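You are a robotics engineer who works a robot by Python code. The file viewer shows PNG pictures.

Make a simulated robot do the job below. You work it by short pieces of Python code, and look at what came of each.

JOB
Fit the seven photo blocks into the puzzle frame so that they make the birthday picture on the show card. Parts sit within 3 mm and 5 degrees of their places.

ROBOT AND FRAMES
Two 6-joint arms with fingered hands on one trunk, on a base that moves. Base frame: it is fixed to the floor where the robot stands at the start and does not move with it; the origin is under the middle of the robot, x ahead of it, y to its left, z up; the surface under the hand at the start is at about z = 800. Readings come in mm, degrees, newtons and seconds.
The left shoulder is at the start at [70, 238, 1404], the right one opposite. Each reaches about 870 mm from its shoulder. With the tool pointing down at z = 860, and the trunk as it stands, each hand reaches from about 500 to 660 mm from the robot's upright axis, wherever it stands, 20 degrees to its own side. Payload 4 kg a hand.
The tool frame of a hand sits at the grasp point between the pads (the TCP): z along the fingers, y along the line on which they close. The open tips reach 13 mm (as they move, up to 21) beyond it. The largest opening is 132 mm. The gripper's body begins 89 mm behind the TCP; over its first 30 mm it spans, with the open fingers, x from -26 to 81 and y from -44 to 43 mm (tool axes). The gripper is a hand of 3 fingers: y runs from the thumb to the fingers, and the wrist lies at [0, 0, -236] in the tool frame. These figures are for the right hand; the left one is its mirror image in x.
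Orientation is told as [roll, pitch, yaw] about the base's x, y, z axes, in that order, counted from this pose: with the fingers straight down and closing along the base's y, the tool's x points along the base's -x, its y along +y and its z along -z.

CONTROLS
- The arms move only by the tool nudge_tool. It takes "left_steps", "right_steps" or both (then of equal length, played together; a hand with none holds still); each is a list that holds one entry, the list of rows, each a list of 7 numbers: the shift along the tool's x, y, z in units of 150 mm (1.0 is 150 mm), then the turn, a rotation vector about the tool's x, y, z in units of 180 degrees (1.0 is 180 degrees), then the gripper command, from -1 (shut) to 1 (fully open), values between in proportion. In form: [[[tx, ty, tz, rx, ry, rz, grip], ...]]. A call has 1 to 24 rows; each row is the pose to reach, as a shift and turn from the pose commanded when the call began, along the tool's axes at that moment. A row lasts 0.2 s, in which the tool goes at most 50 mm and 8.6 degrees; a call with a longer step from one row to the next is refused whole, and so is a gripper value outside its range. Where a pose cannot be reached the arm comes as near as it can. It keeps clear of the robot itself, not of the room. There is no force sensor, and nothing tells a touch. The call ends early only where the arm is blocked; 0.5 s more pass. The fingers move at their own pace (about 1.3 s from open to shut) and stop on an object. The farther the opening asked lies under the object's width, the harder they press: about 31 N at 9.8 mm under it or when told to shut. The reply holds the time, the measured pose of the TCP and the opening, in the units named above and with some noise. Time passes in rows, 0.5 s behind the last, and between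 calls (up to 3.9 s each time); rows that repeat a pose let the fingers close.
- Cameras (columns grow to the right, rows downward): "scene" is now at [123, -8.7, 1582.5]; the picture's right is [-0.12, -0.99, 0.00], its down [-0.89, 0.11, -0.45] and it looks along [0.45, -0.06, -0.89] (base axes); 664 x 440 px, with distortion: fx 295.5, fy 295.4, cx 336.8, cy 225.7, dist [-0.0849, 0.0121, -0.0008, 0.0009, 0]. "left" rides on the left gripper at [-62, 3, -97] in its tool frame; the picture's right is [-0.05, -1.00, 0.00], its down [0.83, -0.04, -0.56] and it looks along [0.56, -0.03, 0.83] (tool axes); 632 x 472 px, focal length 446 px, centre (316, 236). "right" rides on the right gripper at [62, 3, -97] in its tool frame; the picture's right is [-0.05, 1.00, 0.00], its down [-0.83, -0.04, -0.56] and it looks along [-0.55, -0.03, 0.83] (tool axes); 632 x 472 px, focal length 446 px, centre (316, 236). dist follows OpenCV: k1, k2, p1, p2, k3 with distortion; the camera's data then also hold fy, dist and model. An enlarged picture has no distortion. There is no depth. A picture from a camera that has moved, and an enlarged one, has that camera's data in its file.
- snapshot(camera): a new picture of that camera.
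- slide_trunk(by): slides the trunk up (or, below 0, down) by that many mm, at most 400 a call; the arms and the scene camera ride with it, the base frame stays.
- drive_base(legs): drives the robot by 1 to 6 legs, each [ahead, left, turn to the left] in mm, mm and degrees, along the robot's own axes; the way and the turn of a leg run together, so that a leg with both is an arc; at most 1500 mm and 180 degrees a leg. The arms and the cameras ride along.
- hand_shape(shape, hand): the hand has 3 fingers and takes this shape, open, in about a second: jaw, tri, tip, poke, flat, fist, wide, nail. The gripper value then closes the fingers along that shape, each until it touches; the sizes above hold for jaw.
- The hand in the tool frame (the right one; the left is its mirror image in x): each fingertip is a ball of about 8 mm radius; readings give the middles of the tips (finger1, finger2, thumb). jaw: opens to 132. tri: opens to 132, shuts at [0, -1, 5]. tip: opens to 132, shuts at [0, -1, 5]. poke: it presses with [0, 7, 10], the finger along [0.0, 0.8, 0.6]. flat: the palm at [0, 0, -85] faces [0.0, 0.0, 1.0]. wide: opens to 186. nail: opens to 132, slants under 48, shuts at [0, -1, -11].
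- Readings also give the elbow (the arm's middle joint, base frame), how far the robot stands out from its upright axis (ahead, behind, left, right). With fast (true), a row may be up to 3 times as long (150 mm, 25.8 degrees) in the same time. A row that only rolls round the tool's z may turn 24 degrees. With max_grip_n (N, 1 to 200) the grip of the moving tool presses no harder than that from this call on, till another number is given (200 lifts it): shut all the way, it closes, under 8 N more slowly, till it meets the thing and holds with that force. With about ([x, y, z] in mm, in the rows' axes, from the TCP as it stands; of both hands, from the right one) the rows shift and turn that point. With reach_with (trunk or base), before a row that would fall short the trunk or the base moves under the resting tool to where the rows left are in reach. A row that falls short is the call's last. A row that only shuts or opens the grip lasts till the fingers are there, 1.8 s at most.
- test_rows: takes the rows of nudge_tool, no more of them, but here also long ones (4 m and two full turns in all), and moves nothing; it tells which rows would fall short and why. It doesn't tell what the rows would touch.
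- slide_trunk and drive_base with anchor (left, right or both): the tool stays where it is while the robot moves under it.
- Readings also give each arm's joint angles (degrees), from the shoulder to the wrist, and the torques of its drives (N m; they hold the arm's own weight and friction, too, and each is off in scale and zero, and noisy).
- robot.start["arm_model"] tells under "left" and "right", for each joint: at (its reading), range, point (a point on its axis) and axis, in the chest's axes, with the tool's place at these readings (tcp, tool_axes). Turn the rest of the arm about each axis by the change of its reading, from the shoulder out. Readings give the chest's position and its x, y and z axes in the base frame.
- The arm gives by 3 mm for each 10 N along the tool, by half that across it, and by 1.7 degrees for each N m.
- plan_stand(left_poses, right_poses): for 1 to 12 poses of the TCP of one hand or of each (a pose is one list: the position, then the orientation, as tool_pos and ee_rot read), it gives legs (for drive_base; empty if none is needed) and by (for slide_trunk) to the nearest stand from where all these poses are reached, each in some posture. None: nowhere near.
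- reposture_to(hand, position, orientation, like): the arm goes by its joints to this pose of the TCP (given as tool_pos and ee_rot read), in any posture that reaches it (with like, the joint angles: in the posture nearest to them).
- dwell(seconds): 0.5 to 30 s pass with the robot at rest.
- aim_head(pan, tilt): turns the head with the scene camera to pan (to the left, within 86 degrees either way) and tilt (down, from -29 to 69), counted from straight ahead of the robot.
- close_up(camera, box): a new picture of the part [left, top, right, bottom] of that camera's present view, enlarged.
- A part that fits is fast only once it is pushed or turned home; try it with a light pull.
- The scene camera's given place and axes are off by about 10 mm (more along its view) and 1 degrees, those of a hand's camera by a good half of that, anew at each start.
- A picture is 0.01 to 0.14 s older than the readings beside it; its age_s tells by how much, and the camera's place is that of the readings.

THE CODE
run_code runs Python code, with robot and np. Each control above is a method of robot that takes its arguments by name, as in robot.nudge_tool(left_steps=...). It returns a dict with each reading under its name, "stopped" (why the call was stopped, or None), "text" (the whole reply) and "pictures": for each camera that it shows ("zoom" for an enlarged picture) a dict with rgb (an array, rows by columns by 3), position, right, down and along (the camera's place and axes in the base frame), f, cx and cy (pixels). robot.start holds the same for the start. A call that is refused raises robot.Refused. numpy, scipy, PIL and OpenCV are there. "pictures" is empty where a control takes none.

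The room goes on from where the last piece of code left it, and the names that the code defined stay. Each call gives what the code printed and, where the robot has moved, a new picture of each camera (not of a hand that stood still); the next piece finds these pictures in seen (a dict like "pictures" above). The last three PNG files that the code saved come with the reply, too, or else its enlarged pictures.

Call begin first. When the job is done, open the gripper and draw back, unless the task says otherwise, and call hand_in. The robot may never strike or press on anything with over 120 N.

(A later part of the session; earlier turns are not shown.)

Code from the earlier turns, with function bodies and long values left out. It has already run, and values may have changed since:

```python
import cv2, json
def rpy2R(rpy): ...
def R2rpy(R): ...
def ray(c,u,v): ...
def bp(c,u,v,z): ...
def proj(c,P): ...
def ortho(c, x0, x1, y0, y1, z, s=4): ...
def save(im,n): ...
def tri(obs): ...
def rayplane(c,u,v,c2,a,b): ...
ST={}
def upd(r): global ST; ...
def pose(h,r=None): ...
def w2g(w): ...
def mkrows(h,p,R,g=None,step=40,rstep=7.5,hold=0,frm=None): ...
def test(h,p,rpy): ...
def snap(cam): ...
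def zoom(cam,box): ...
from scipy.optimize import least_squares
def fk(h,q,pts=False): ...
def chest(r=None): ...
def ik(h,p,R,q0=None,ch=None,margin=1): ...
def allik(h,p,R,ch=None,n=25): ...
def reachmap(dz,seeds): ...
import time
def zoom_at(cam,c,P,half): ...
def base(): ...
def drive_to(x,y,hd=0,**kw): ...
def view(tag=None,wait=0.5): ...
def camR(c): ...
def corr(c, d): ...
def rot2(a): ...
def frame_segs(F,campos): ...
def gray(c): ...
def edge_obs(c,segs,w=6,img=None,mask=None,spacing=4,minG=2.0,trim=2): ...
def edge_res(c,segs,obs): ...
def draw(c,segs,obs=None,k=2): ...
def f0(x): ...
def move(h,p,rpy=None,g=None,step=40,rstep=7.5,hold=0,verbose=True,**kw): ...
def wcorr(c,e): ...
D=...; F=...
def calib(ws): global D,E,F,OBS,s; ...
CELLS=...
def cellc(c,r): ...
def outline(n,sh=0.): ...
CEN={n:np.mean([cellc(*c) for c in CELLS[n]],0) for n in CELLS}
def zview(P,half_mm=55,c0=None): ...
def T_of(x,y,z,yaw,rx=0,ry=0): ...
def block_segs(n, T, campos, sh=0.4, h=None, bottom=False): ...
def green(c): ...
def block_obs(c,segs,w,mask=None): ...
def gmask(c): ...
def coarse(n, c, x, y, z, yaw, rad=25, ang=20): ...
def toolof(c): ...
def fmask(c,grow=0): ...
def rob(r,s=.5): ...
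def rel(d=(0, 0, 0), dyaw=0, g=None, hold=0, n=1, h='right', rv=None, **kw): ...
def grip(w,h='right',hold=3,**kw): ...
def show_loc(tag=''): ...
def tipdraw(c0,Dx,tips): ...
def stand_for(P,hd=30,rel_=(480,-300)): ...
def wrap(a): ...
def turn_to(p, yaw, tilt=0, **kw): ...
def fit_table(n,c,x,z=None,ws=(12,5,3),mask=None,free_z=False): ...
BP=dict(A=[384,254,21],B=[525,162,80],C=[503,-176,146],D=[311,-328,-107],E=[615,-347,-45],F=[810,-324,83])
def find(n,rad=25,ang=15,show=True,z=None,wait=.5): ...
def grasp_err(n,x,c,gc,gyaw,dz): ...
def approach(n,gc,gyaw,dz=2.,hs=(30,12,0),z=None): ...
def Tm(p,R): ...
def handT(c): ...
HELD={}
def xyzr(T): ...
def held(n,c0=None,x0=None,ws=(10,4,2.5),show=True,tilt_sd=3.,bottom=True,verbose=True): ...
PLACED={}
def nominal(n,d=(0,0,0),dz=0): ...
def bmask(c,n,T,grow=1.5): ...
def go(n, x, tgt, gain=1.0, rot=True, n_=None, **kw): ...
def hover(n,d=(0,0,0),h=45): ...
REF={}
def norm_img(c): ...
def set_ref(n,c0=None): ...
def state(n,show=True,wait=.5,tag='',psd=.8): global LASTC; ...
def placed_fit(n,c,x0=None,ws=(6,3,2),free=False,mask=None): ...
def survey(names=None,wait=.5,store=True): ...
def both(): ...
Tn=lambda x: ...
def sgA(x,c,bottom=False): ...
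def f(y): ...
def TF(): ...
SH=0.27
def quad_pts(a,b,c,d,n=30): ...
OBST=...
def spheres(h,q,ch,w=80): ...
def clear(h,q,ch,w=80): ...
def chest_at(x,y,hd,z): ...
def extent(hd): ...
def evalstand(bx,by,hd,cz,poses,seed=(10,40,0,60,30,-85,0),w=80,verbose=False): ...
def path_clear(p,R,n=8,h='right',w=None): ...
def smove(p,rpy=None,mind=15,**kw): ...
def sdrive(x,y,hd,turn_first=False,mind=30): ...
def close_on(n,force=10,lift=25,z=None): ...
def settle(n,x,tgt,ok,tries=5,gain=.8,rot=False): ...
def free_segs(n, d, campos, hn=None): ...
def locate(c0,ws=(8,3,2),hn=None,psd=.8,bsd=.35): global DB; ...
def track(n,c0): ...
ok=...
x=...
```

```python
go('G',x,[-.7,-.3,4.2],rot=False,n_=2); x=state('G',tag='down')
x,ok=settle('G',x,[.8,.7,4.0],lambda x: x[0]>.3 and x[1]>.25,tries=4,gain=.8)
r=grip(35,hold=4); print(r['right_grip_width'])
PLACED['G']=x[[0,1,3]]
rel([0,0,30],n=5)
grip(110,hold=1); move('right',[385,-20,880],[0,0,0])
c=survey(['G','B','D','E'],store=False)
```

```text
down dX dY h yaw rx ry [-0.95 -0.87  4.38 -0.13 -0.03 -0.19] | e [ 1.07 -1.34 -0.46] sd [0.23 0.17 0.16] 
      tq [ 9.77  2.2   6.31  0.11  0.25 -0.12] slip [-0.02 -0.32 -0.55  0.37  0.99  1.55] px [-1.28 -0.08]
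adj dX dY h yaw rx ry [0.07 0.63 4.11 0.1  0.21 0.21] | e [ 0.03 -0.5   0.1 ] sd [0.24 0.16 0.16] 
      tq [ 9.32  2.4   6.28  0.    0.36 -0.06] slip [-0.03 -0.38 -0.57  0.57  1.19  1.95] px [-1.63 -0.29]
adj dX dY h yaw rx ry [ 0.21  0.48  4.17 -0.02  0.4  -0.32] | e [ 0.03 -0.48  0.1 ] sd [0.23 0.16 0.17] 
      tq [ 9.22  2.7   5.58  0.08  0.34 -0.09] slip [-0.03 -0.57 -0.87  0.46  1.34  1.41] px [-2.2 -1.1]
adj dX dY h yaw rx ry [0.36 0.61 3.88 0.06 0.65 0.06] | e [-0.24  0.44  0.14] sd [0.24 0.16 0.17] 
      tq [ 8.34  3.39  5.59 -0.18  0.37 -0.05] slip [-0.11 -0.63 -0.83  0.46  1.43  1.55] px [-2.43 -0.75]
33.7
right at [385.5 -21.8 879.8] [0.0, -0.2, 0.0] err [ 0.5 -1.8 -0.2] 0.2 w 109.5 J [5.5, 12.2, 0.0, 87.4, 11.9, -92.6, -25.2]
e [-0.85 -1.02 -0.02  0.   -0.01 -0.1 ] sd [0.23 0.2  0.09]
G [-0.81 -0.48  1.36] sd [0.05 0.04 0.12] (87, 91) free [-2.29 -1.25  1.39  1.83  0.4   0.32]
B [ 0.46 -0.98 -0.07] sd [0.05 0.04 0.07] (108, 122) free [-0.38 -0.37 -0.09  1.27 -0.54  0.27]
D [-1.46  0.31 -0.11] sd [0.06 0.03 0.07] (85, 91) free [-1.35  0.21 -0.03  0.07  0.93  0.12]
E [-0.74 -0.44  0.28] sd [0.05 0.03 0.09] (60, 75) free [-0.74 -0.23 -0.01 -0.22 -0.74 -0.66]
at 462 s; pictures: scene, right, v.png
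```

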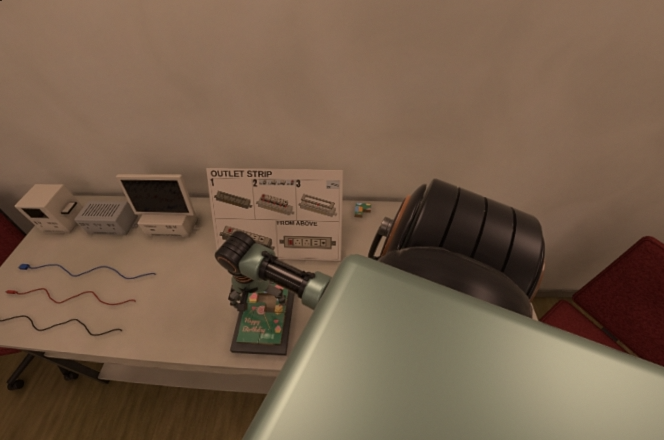

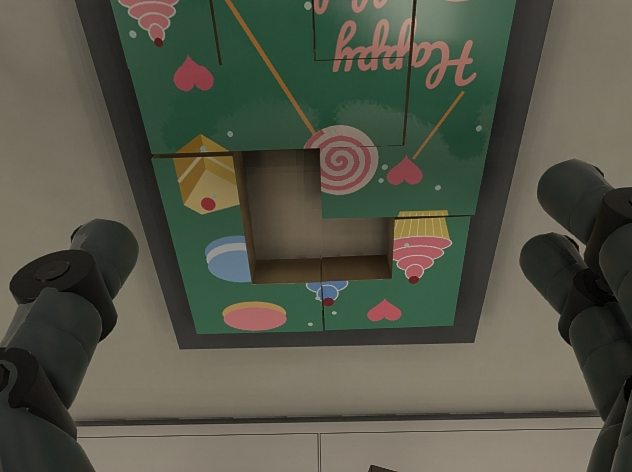

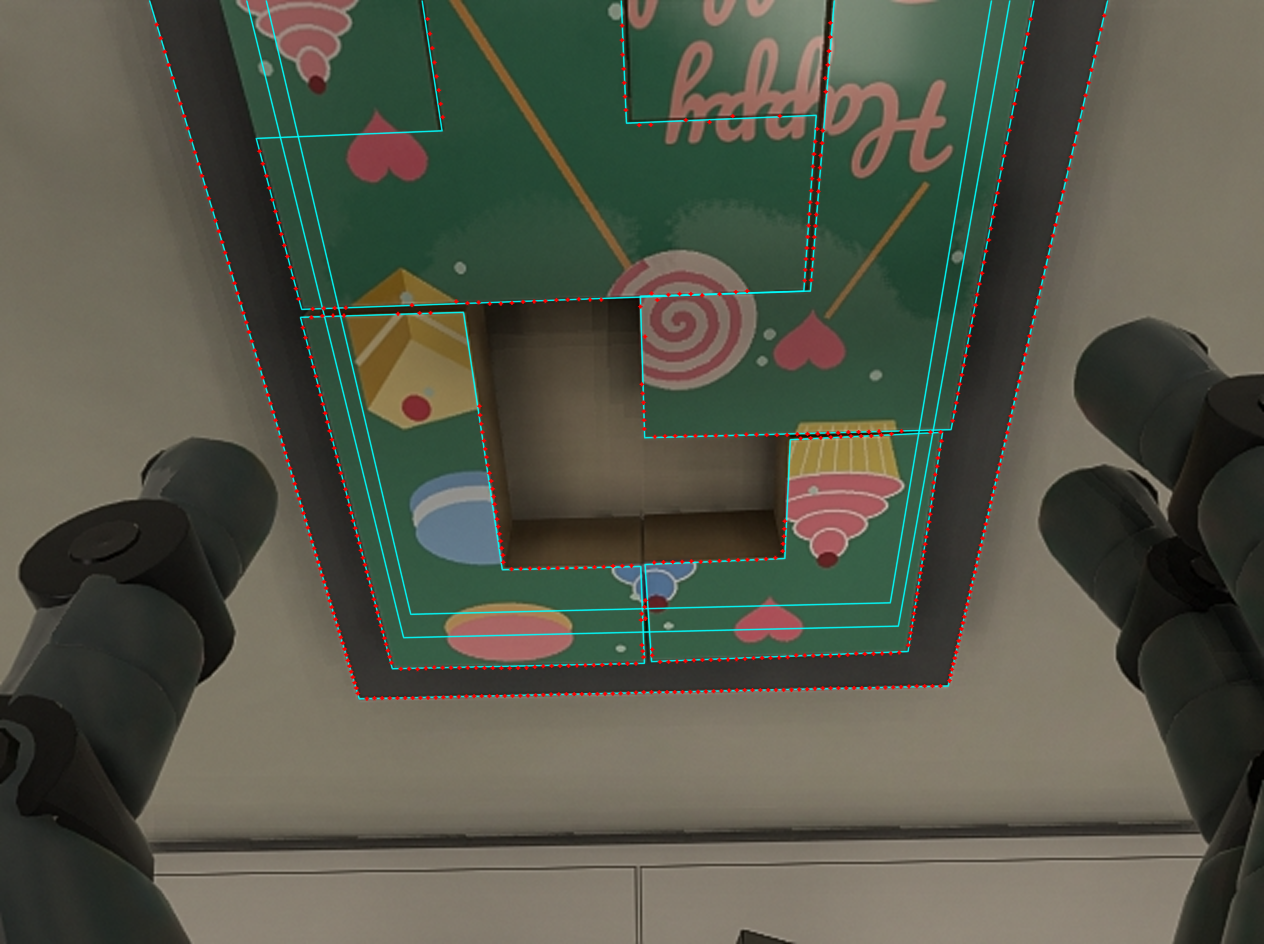

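```python
PLACED['G']=np.array([-.8,-.5,1.36]); PLACED['B']=np.array([.42,-.92,-.05]); PLACED['D']=np.array([-1.3,.35,-.12])
def tipstate(i=2,tag='',show=True):
    c0=view(); c,e,sd,sg,ob,m=locate(c0); p,R=toolof(c)
    t=np.linalg.inv(TF())@np.r_[p+R@c0['tips'][i],1]
    g=placed_fit('G',c,mask=fmask(c,-1),ws=(5,3,2))
    print(tag,'tip in frame',t[:3],'G',g[0][:3],g[1][:3],g[4],'tq',np.array(ST['right_joint torques'])[[0,1,3,4,5,6]],'tip',c0['tips'][i])
    if show: save(draw(c,sg+g[2],{**ob,**g[3]}),'v.png')
    return t[:3]
def tipgo(t,tgt,n=2): return rel(TF()[:3,:3]@(np.array(tgt,float)-t),n=n)
grip(72,hold=3)
P=(TF()@[45,15,45,1])[:3]; R=rpy2R([0,0,F[2]])
move('right',P-R@np.array(ST['right_fingertips'][2]),R,step=20)
t=tipstate(); tipgo(t,[45,15,30]); t=tipstate(); 
assert abs(t[0]-45)<2.5 and abs(t[1]-15)<2.5
tipgo(t,[45,15,13.5],n=4); t=tipstate()
tipgo(t,[50,20,13.5],n=3); t=tipstate()
```

```text
right at [423.9  36.3 861.1] [-0.1, 0.1, -1.1] err [-0.66  2.37  0.14] 0.21 w 71.9 J [19.5, 10.9, 0.0, 65.6, 10.4, -85.4, -28.2]
 tip in frame [44.53 14.49 45.46] G [-0.66 -0.82  1.28] [0.04 0.04 0.1 ] (81, 83) tq [10.41  2.24  6.7   0.2   0.16 -0.11] tip [  0.  -46.    3.9]
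 tip in frame [46.5  15.13 29.35] G [-0.55 -0.72  1.2 ] [0.04 0.04 0.1 ] (75, 80) tq [10.56  2.57  6.37  0.16  0.12 -0.1 ] tip [  0.  -46.7   3.4]
 tip in frame [44.79 15.02 14.26] G [-0.69 -0.78  1.21] [0.04 0.03 0.09] (82, 84) tq [11.01  2.14  6.62  0.18  0.14 -0.11] tip [  0.  -46.7   3.4]
 tip in frame [50.65 19.06 13.27] G [-0.46 -0.55  1.79] [0.04 0.03 0.08] (77, 77) tq [10.82  1.86  6.45  0.17  0.17 -0.09] tip [  0.  -46.7   3.4]
at 470 s; pictures: scene, right, v.png
```

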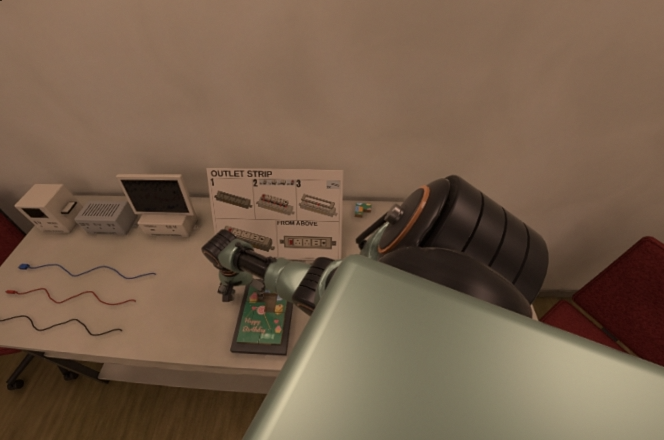

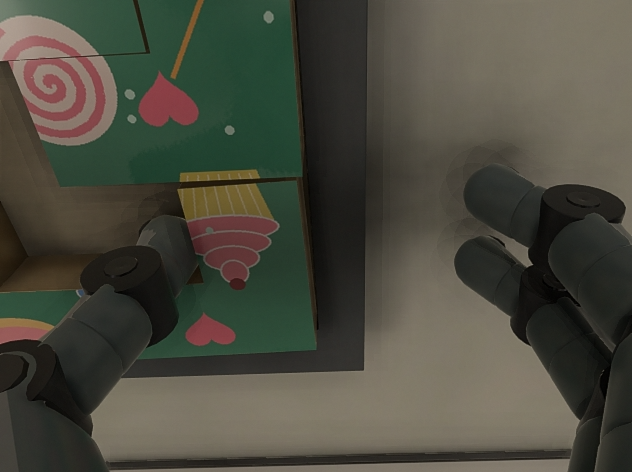

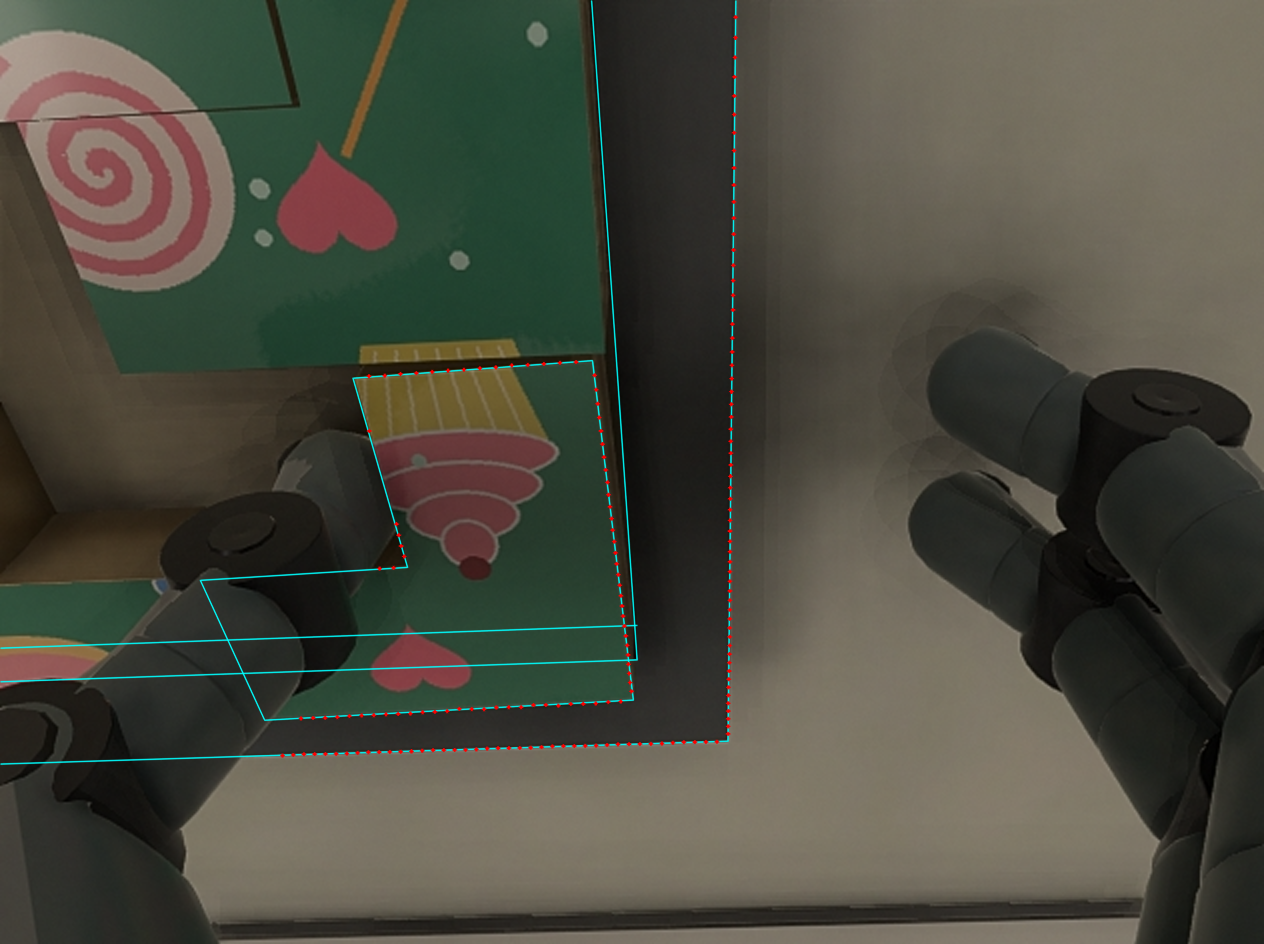

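```python
def upG(): pass
_ts=tipstate
for d in [(0,1.5,0),(0,1.5,0)]:
    rel(TF()[:3,:3]@np.array(d,float),n=2); t=tipstate()
    c=locate(view(wait=0))[0]; PLACED['G']=placed_fit('G',c,mask=fmask(c,-1),ws=(5,3,2))[0][:3]
```

```text
tip in frame [50.89 21.37 13.14] G [0.12 0.66 0.02] [0.04 0.03 0.08] (73, 73) tq [11.26  2.    6.43  0.2   0.26 -0.12] tip [  0.  -46.7   3.4]
 tip in frame [50.57 21.97 12.87] G [0.08 0.73 0.01] [0.04 0.03 0.08] (72, 72) tq [11.83  0.95  6.68  0.48  0.36 -0.11] tip [  0.  -46.7   3.4]
at 472 s; pictures: scene, v.png
```

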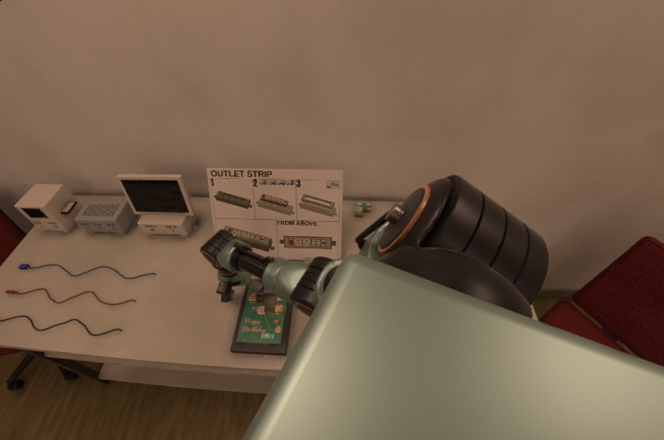

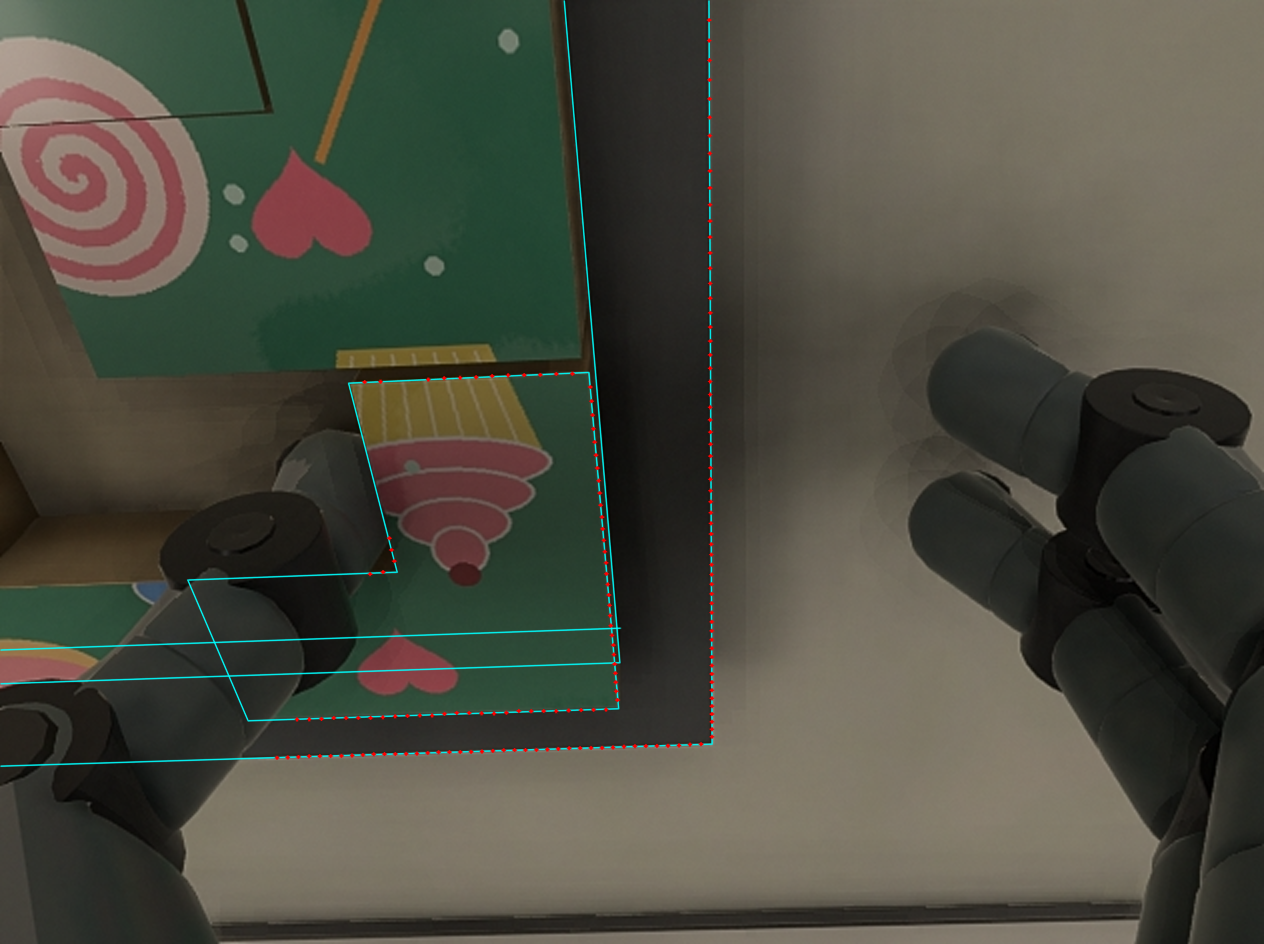

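```python
rel(TF()[:3,:3]@np.array([1.8,-.4,0]),n=2); t=tipstate()
tipgo(t,[46,16,13.5],n=2); t=tipstate()
rel([0,0,35],n=5)
grip(110,hold=1)
R=rpy2R([0,20,F[2]]); P=(TF()@[35,-5,18,1])[:3]
smove([P[0]+35,P[1],880],[0,20,F[2]])
c0=view(); c,e,sd,sg,ob,m=locate(c0); z=wcorr(corr(zview(P,50,c0),D),e); green(z)
allsg=[];allob={}
for n in 'GBDE':
    x=np.array(PLACED[n],float)
    for w in (10,5,3):
        fs=lambda x: free_segs(n,x,z['position'])
        ob=block_obs(z,fs(x),w); x0=PLACED[n]
        s=least_squares(lambda x: np.r_[rob(edge_res(z,fs(x),ob),.8),(x-x0)/.7],x); x=s.x
    print(n,x,np.sqrt(np.diag(np.linalg.inv(s.jac.T@s.jac)))); allsg+=fs(x); allob.update(ob); PLACED[n]=x
save(draw(z,allsg,allob),'v.png')
```

```text
tip in frame [51.33 22.92 12.97] G [0.23 0.67 0.03] [0.04 0.03 0.09] (64, 64) tq [12.45  2.39  6.95  0.21  0.61 -0.11] tip [ -0.3 -45.5   3.6]
 tip in frame [47.31 17.89 12.66] G [ 0.16  0.61 -0.28] [0.03 0.03 0.08] (83, 83) tq [10.84  2.47  6.54  0.19  0.14 -0.11] tip [ -0.1 -45.2   4.4]
clearance (122, 'outlet', 'hand') ik 0.0 [ 21.  25.   0.  58.  39. -93. -37.]
right at [445.9 -31.8 881.1] [0.1, 19.9, -1.5] err [-2.21  0.03  1.1 ] 0.31 w 108.9 J [19.5, 24.7, 0.0, 60.0, 39.6, -93.6, -36.1]
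G [ 0.26  0.66 -0.14] [0.04 0.05 0.09]
B [ 0.49 -0.7  -0.15] [0.05 0.03 0.06]
D [-1.11  0.17 -0.3 ] [0.11 0.13 0.25]
E [-0.76 -0.16  0.31] [0.04 0.14 0.32]
at 479 s; pictures: scene, right, v.png
```

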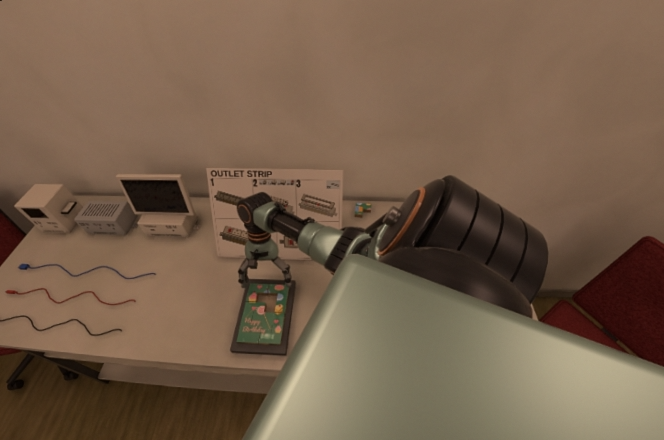

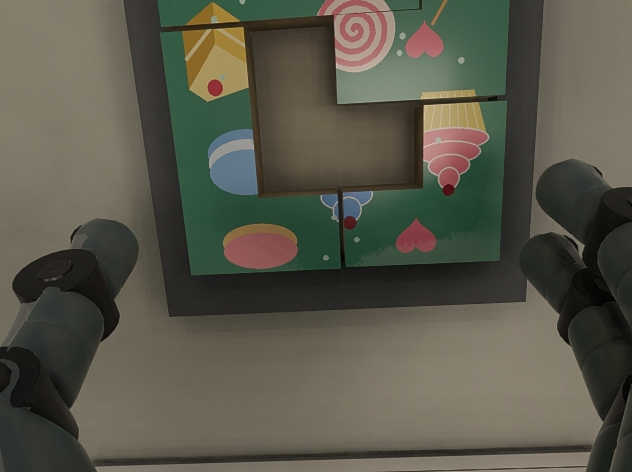

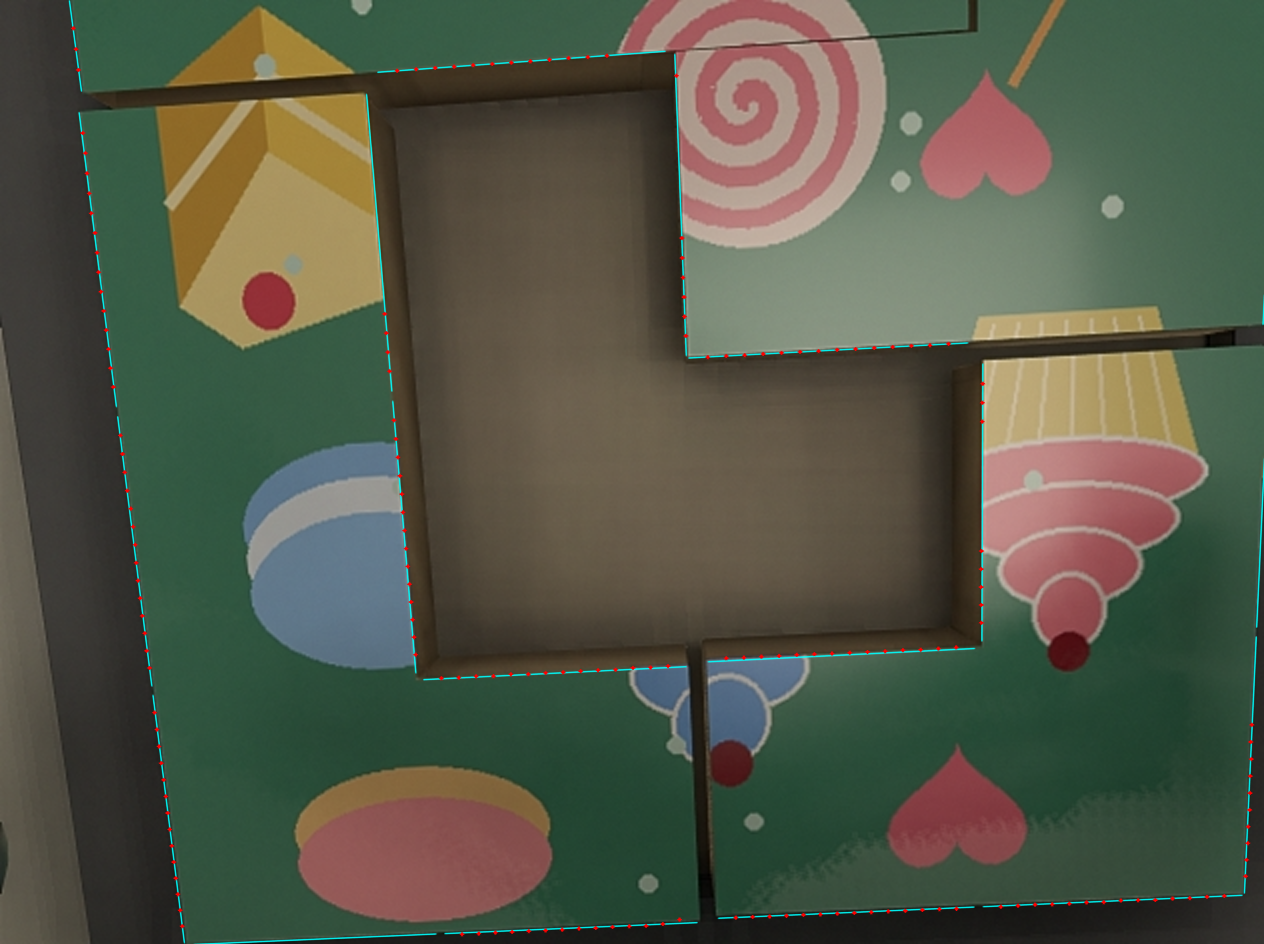

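```python
def tipstate(i=2,tag='',show=True,names='DEB'):
    c0=view(); c,e,sd,sg,ob,m=locate(c0); p,R=toolof(c); green(c0); c['gr']=c0['gr']
    t=np.linalg.inv(TF())@np.r_[p+R@c0['tips'][i],1]; out={}
    for n in names:
        x=np.array(PLACED[n],float); fs=lambda x: free_segs(n,x,c['position']); x0=x.copy()
        for w in (4,2):
            o=block_obs(c,fs(x),w,fmask(c,-1))
            x=least_squares(lambda x: np.r_[rob(edge_res(c,fs(x),o),.5),(x-x0)/.7],x).x
        out[n]=x; sg=sg+fs(x); ob.update(o)
    print(tag,'tip',t[:3],out,'tq',np.array(ST['right_joint torques'])[[0,1,3,4,5]])
    if show: save(draw(c,sg,ob),'v.png')
    return t[:3]
grip(100,hold=3)
P=(TF()@[15,-15,45,1])[:3]; R=rpy2R([0,0,F[2]])
smove(P-R@np.array(ST['right_fingertips'][2]),R,step=20)
t=tipstate(); tipgo(t,[15,-15,31]); t=tipstate()
assert abs(t[0]-15)<2.5 and abs(t[1]+15)<2.5
tipgo(t,[15,-15,13.5],n=4); t=tipstate()
tipgo(t,[17,-7.3,13.5],n=3); t=tipstate(tag='push D')
```

```text
clearance (135, 'outlet', 'hand') ik 0.0 [ 14.   9.   0.  74.   9. -88. -26.]
right at [393.7  18.8 861. ] [0.0, -0.2, -1.0] err [-0.11  0.2   0.14] 0.33 w 99.2 J [13.4, 9.3, 0.0, 74.2, 9.0, -87.5, -26.2]
 tip [ 16.21 -15.31  43.74] {'D': array([-1.43,  0.39, -0.16]), 'E': array([-0.62, -0.16,  0.56]), 'B': array([ 0.63, -0.78,  0.2 ])} tq [9.35 2.13 6.83 0.26 0.11]
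 tip [ 16.43 -14.45  30.6 ] {'D': array([-1.53,  0.36, -0.1 ]), 'E': array([-0.69, -0.16,  0.31]), 'B': array([ 0.47, -0.7 ,  0.04])} tq [9.16 2.05 6.46 0.16 0.14]
 tip [ 15.5  -14.73  12.25] {'D': array([-1.24,  0.45, -0.02]), 'E': array([-0.07, -0.16,  0.04]), 'B': array([ 0.38,  0.39, -0.09])} tq [9.12 1.74 6.67 0.19 0.15]
push D tip [16.24 -8.04 15.09] {'D': array([-1.3 ,  0.93,  0.22]), 'E': array([-0.54, -0.16,  0.16]), 'B': array([ 0.45, -0.7 ,  0.26])} tq [10.17  1.26  6.59  0.24  0.28]
at 486 s; pictures: scene, right, v.png
```

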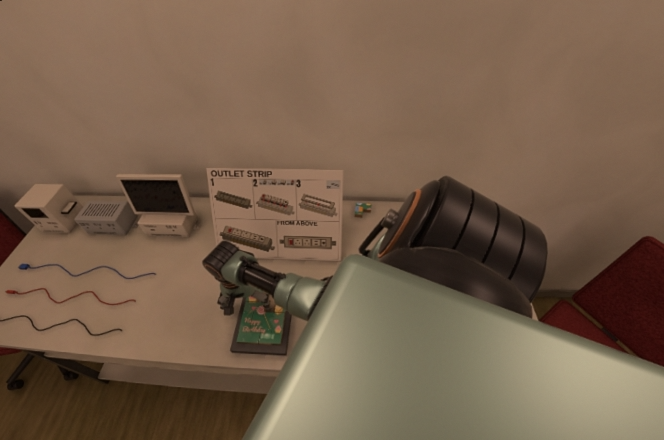

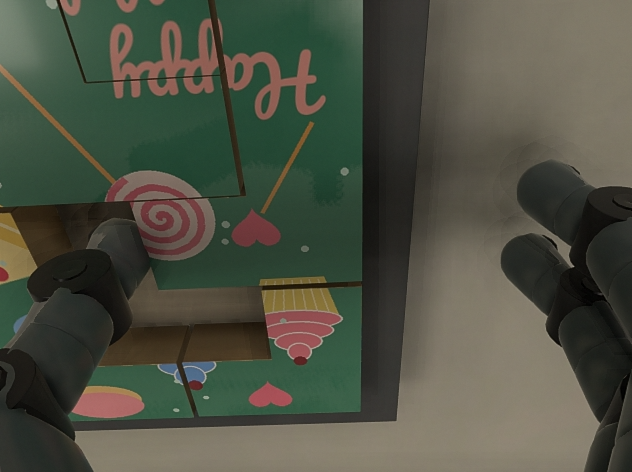

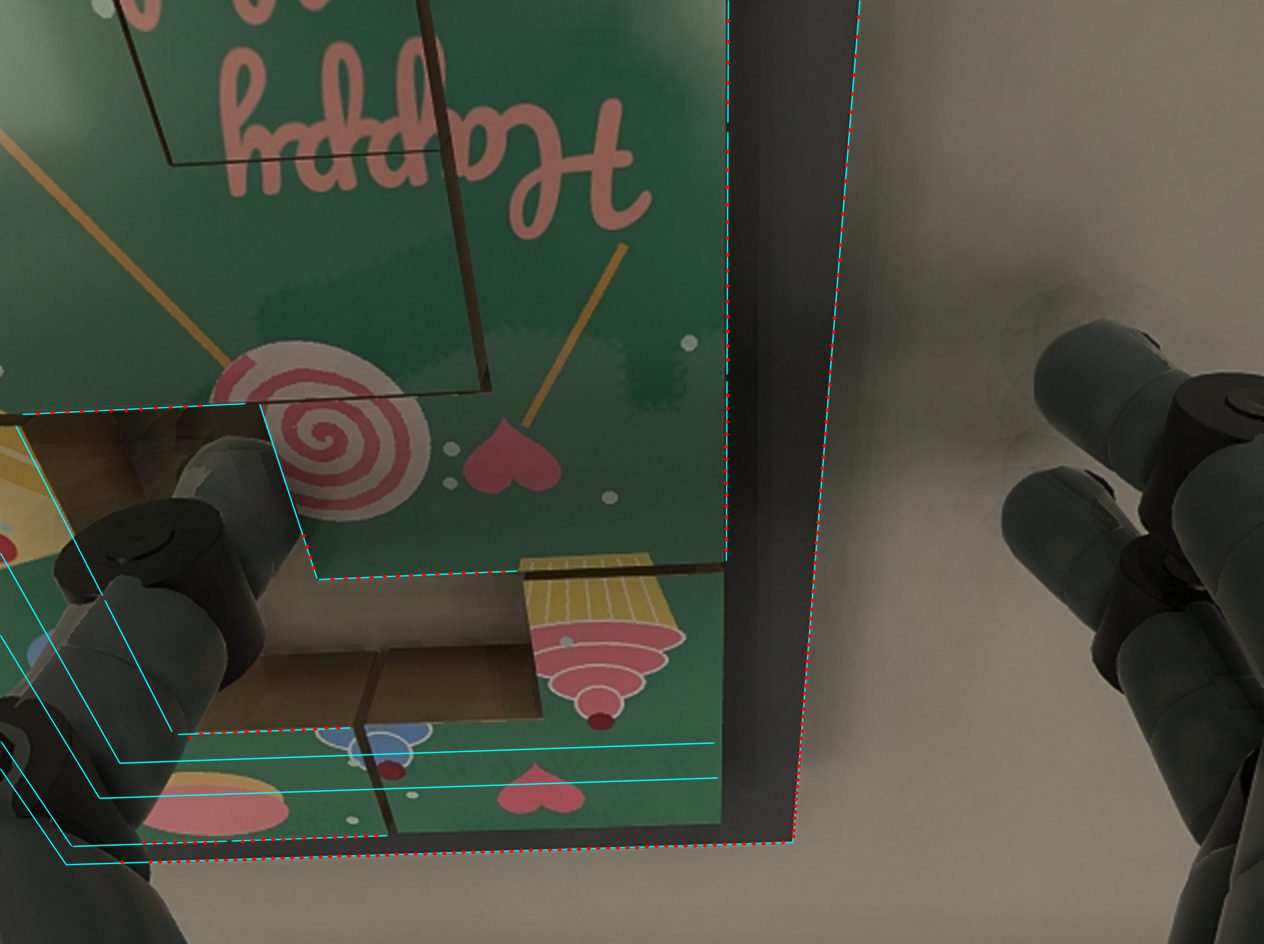

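```python
PLACED['D']=np.array([-1.3,.8,.15])
tipgo(t,[13,-16,13.5],n=2); t=tipstate()
tipgo(t,[6.8,-16,13.5],n=3); t=tipstate(tag='push E')
tipgo(t,[16,-16,13.5],n=2); t=tipstate()
tipgo(t,[20,-21.5,13.5],n=3); t=tipstate(tag='push B')
tipgo(t,[17,-15,13.5],n=2); t=tipstate()
rel([0,0,35],n=5)
def hole_survey(names='GBDE'):
    P=(TF()@[35,-5,18,1])[:3]
    smove([P[0]+35,P[1],880],[0,20,F[2]])
    c0=view(); c,e,sd,sg,ob,m=locate(c0); z=wcorr(corr(zview(P,55,c0),D),e); green(z)
    allsg=[];allob={}
    for n in names:
        x=np.array(PLACED[n],float)
        for w in (10,5,3):
            fs=lambda x: free_segs(n,x,z['position'])
            ob=block_obs(z,fs(x),w); x0=PLACED[n]
            s=least_squares(lambda x: np.r_[rob(edge_res(z,fs(x),ob),.8),(x-x0)/.7],x); x=s.x
        print(n,x,np.sqrt(np.diag(np.linalg.inv(s.jac.T@s.jac)))); allsg+=fs(x); allob.update(ob); PLACED[n]=x
    save(draw(z,allsg,allob),'v.png')
hole_survey()
```

```text
tip [ 12.36 -15.93  13.64] {'D': array([-2.01,  0.85,  0.18]), 'E': array([-1.28, -0.16, -0.14]), 'B': array([ 0.14, -0.74,  0.09])} tq [9.38 1.44 6.47 0.16 0.13]
push E tip [  7.54 -16.08  13.31] {'D': array([-2.02,  0.8 ,  0.17]), 'E': array([-0.76, -0.16,  0.31]), 'B': array([ 0.19, -0.86,  0.1 ])} tq [9.61 1.33 6.63 0.2  0.14]
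 tip [ 16.56 -15.45  13.52] {'D': array([-1.6 ,  0.85,  0.25]), 'E': array([-0.69, -0.16, -0.  ]), 'B': array([ 0.34, -0.39,  0.03])} tq [9.12 1.05 6.6  0.15 0.19]
push B tip [ 20.39 -21.49  12.71] {'D': array([-1.04,  0.95,  0.33]), 'E': array([ 0.08, -0.16,  0.41]), 'B': array([ 0.43,  0.52, -0.14])} tq [9.61 1.4  6.43 0.17 0.13]
 tip [ 16.55 -15.96  12.97] {'D': array([-1.59,  0.92,  0.32]), 'E': array([-0.62, -0.16, -0.02]), 'B': array([ 0.25, -0.1 , -0.05])} tq [9.31 1.24 6.26 0.16 0.16]
clearance (122, 'outlet', 'hand') ik 0.0 [ 21.  25.   0.  58.  39. -93. -37.]
right at [448.7 -30.  882. ] [-0.1, 19.9, -1.4] err [0.59 1.83 2.  ] 0.17 w 99.5 J [20.0, 24.9, 0.0, 59.3, 39.6, -93.6, -36.5]
G [ 0.3   0.66 -0.06] [0.04 0.04 0.09]
B [ 0.56 -0.74 -0.09] [0.04 0.03 0.06]
D [-1.09  0.65  0.15] [0.1  0.1  0.23]
E [-0.74 -0.16  0.37] [0.05 0.7  0.35]
at 497 s; pictures: scene, right, v.png
```

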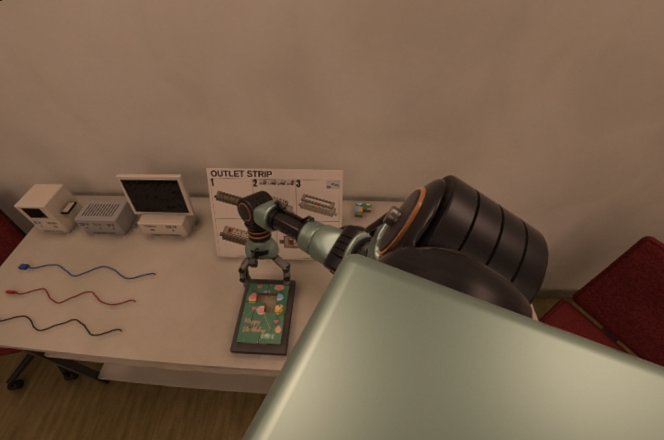

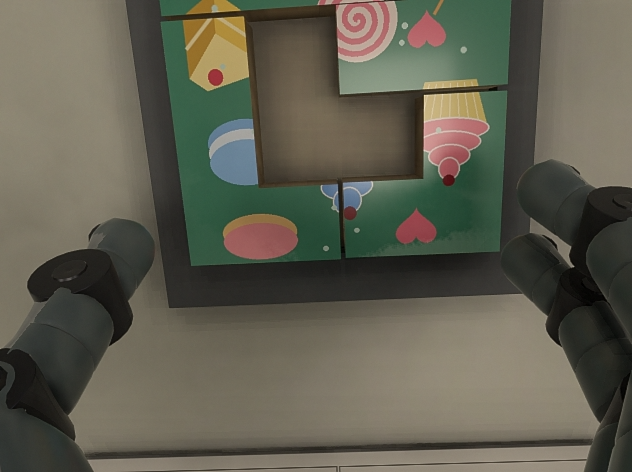

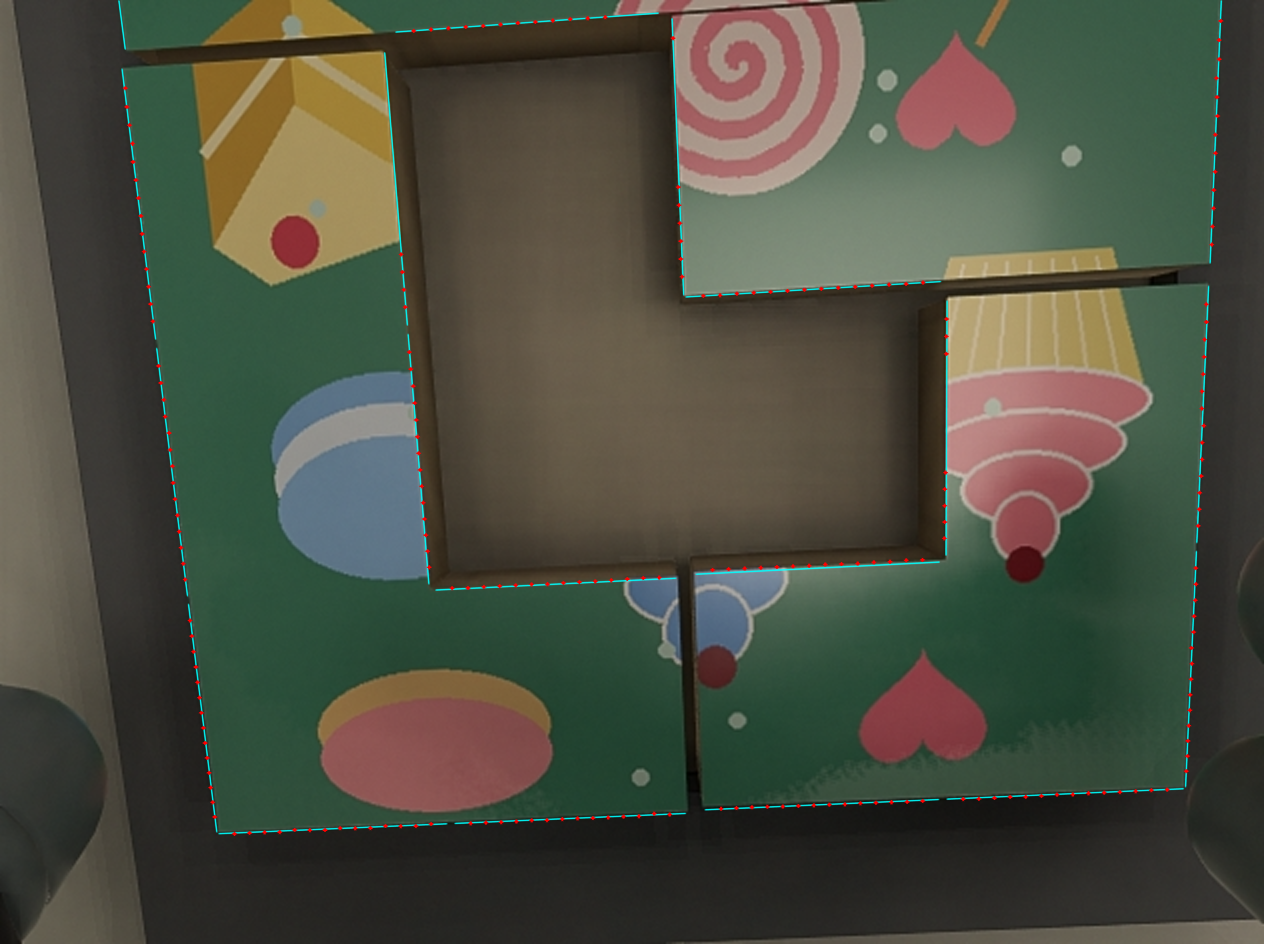

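```python
PF=np.array(BP['F'][:2])+rot2(BP['F'][2])@(np.array([45,13])-CEN['F']); print(PF)
t=time.time(); res=[]
for hd in [65,75,85,95]:
    bx=236-extent(hd)
    for by in [-400,-460,-520,-580]:
        for cz in [1230,1270,1310]:
            ps=[([*PF,zz],[0,0,-6.3]) for zz in (818,880)]
            ch=chest_at(bx,by,hd,cz)
            r=evalstand(bx,by,hd,cz,ps,seed=(5,60,0,40,65,-75,-50),w=46)
            if r:
                S_=spheres('right',r[1][0],ch,46); m=S_[:,4]<2
                cl={k:round(float((OBST[k].query(S_[m,:3])[0]-S_[m,3]).min())) for k in('show','outlet')}
                res.append((r[0],cl,hd,round(bx),round(by),cz,r[1][0].round().tolist(),r[1][-1].round().tolist()))
res.sort(key=lambda r:-min(r[1].values())); print(len(res),time.time()-t)
for r in res[:25]: print('  ',r)
```

```text
[ 786.94 -313.43]
13 11.788899421691895
   ((22, 'wall', 'hand'), {'show': 47, 'outlet': 41}, 85, 17, -580, 1310, [16.0, 58.0, 0.0, 34.0, 58.0, -74.0, -45.0], [3.0, 68.0, 0.0, 50.0, 70.0, -78.0, -36.0])
   ((22, 'wall', 'hand'), {'show': 35, 'outlet': 46}, 85, 17, -580, 1270, [7.0, 64.0, 0.0, 45.0, 66.0, -77.0, -39.0], [-4.0, 75.0, 0.0, 55.0, 80.0, -78.0, -33.0])
   ((22, 'wall', 'hand'), {'show': 55, 'outlet': 34}, 75, -16, -400, 1310, [2.0, 63.0, 0.0, 41.0, 70.0, -71.0, -54.0], [-17.0, 77.0, 0.0, 54.0, 89.0, -69.0, -47.0])
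   ((22, 'wall', 'hand'), {'show': 44, 'outlet': 34}, 75, -16, -460, 1310, [20.0, 56.0, 0.0, 32.0, 54.0, -75.0, -55.0], [9.0, 65.0, 0.0, 48.0, 65.0, -81.0, -46.0])
   ((22, 'wall', 'hand'), {'show': 41, 'outlet': 29}, 65, -42, -400, 1270, [41.0, 50.0, 0.0, 24.0, 36.0, -80.0, -64.0], [33.0, 56.0, 0.0, 41.0, 44.0, -90.0, -57.0])
   ((22, 'wall', 'hand'), {'show': 27, 'outlet': 49}, 85, 17, -580, 1230, [0.0, 71.0, 0.0, 52.0, 74.0, -79.0, -35.0], [-24.0, 90.0, 0.0, 59.0, 102.0, -70.0, -31.0])
   ((21, 'show', 'fore'), {'show': 24, 'outlet': 36}, 75, -16, -580, 1230, [55.0, 48.0, 0.0, 15.0, 26.0, -81.0, -55.0], [46.0, 52.0, 0.0, 35.0, 33.0, -94.0, -49.0])
   ((18, 'show', 'fore'), {'show': 22, 'outlet': 31}, 65, -42, -460, 1230, [53.0, 46.0, 0.0, 20.0, 26.0, -83.0, -62.0], [47.0, 50.0, 0.0, 37.0, 31.0, -95.0, -57.0])
   ((21, 'show', 'fore'), {'show': 21, 'outlet': 39}, 75, -16, -460, 1270, [12.0, 62.0, 0.0, 44.0, 61.0, -79.0, -49.0], [4.0, 71.0, 0.0, 54.0, 72.0, -82.0, -43.0])
   ((18, 'show', 'fore'), {'show': 18, 'outlet': 37}, 75, -16, -520, 1270, [33.0, 53.0, 0.0, 31.0, 43.0, -81.0, -53.0], [27.0, 59.0, 0.0, 45.0, 50.0, -90.0, -46.0])
   ((10, 'show', 'fore'), {'show': 10, 'outlet': 43}, 75, -16, -460, 1230, [7.0, 67.0, 0.0, 51.0, 68.0, -81.0, -45.0], [-2.0, 78.0, 0.0, 58.0, 81.0, -82.0, -40.0])
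   ((-2, 'show', 'fore'), {'show': -2, 'outlet': 33}, 65, -42, -400, 1230, [34.0, 54.0, 0.0, 37.0, 42.0, -87.0, -59.0], [33.0, 59.0, 0.0, 47.0, 46.0, -96.0, -55.0])
   ((-10, 'show', 'fore'), {'show': -10, 'outlet': 41}, 75, -16, -520, 1230, [28.0, 57.0, 0.0, 41.0, 48.0, -87.0, -48.0], [26.0, 63.0, 0.0, 50.0, 53.0, -94.0, -44.0])
at 497 s; pictures: none, as the robot has not moved
```

```python
print(extent(80))
for bx,by,hd in [(-3,-490,80)]:
    evalstand(bx,by,hd,1480,[([420,-250,1010],[0,0,-6]),([480,-320,1010],[0,0,-6]),([560,-345,1010],[0,0,-6]),([660,-350,1040],[0,0,-6])],seed=(10,20,0,80,20,-90,-20),w=46,verbose=True)
    evalstand(bx,by,hd,1320,[([660,-350,880],[0,0,-6]),([740,-340,880],[0,0,-6]),([*PF,870],[0,0,-6]),([*PF,817],[0,0,-6])],seed=(5,60,0,60,65,-75,-30),w=46,verbose=True)
print(ST['chest position'],ST['trunk travel left (down, up)'])
```

```text
236.55333511050173
[420, -250, 1010] [-24.  50.   0. 122.  44. -88.  20.] (175, 'show', 'finger')
unreach [480, -320, 1010] 21.34791575874896 [-50.43  90.01   0.   119.25  60.12 -51.88  36.86]
unreach [660, -350, 880] 46.08666255437283 [-43.7   90.01   0.    77.83 102.72 -56.94 -21.42]
[-87.6, -293.5, 1439.7] [-885.0, 55.0]
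at 497 s; pictures: none, as the robot has not moved
```

```python
grip(46,hold=2)
smove([410,-20,975],[0,0,-6])
sdrive(-290,-490,80)
upd(robot.aim_head(pan=-75,tilt=45))
b=base(); print(b)
smove([b[0]+745,b[1]+152,1000],[0,0,-6],step=30)
```

```text
clearance (137, 'outlet', 'hand') ik 0.0 [  10.   19.    0.   98.   20. -107.  -16.]
right at [407.1 -23.  974. ] [0.0, 0.1, -5.9] err [-2.9 -3.  -1. ] 0.14 w 46.2 J [8.6, 19.3, 0.0, 99.1, 20.1, -107.1, -15.6]
drive clearance (209, 'outlet', 'finger', 'right') front 188
base [-300.6 -494.9   79.7] stands [527.0, 271.0, 519.0, 402.0] R [114.6, -107.7, 974.3] L [-580.8, -28.8, 1097.7]
[-300.6 -494.9   79.7]
clearance (92, 'show', 'finger') ik 11.4 [-42.  90.   0.  67. 110. -54. -35.]
Traceback (most recent call last):
  File "code78", line 7, in <module>
    smove([b[0]+745,b[1]+152,1000],[0,0,-6],step=30)
    ~~~~~^^^^^^^^^^^^^^^^^^^^^^^^^^^^^^^^^^^^^^^^^^^
  File "code38", line 15, in smove
    assert w[0]>=mind and e<1,'not clear'
           ^^^^^^^^^^^^^^^^^^
AssertionError: not clear
at 506 s; pictures: scene, right, left
```

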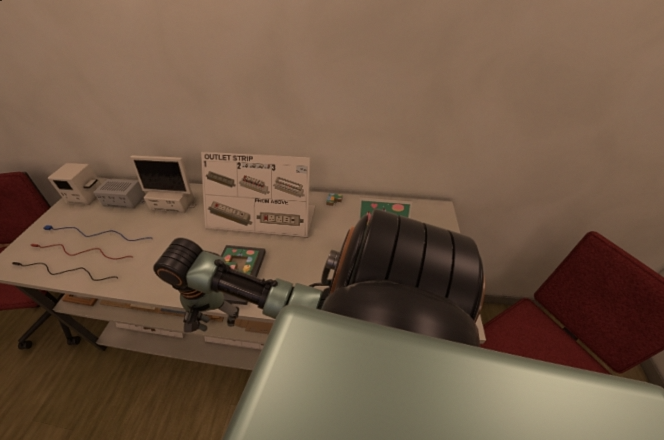

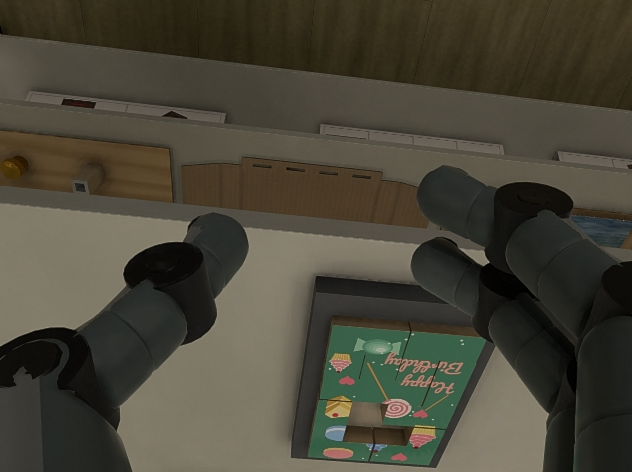

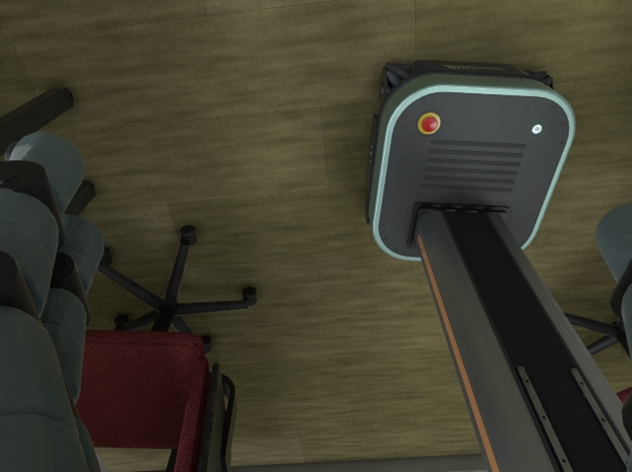

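```python
way=[([b[0]+600,b[1]+340,975],[0,0,-6]),([b[0]+730,b[1]+240,975],[0,0,-6]),([b[0]+768,b[1]+155,975],[0,0,-6])]
r=evalstand(b[0],b[1],b[2],1440,way,seed=ST['right_joint angles'],w=46,verbose=True)
print('final'); evalstand(-3,-490,80,1320,[([765,-335,855],[0,0,-6]),([*PF,860],[0,0,-6]),([*PF,817],[0,0,-6])],seed=(5,60,0,60,65,-75,-30),w=46,verbose=True)
if r:
    for p,o in way: smove(p,o,step=30)
```

```text
[np.float64(299.4), np.float64(-154.89999999999998), 975] [  8.  46.   0.  80.  46. -91. -11.] (263, 'strip', 'finger')
[np.float64(429.4), np.float64(-254.89999999999998), 975] [  1.  62.   0.  62.  65. -78. -30.] (156, 'show', 'finger')
[np.float64(467.4), np.float64(-339.9), 975] [-19.  74.   0.  58.  87. -65. -38.] (72, 'show', 'finger')
final
[765, -335, 855] [-21.  74.   0.  59.  88. -64. -38.] (43, 'wall', 'hand')
[np.float64(786.9423894361604), np.float64(-313.4310373556615), 860] [ -0.  66.   0.  47.  72. -74. -44.] (22, 'wall', 'hand')
[np.float64(786.9423894361604), np.float64(-313.4310373556615), 817] [ 10.  59.   0.  36.  62. -72. -51.] (22, 'wall', 'hand')
clearance (263, 'strip', 'finger') ik 0.0 [  9.  46.   0.  80.  45. -92. -11.]
right at [ 297.9 -154.3  973.9] [-0.1, 0.0, -6.1] err [-1.5  0.6 -1.1] 0.14 w 46.2 J [8.0, 46.0, 0.0, 81.3, 45.3, -91.9, -10.4]
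clearance (156, 'show', 'finger') ik 0.0 [  0.  62.   0.  63.  64. -78. -29.]
right at [ 432.2 -257.9  974.2] [0.0, 0.0, -6.0] err [ 2.8 -3.  -0.8] 0.0 w 46.2 J [0.0, 62.5, 0.0, 62.7, 65.1, -77.8, -28.8]
clearance (71, 'show', 'finger') ik 0.0 [-20.  74.   0.  60.  87. -65. -37.]
right at [ 463.7 -338.4  973.3] [-0.1, -0.1, -6.0] err [-3.7  1.5 -1.7] 0.14 w 46.2 J [-24.1, 76.2, 0.0, 62.1, 89.7, -62.4, -35.0]
at 511 s; pictures: scene, right
```

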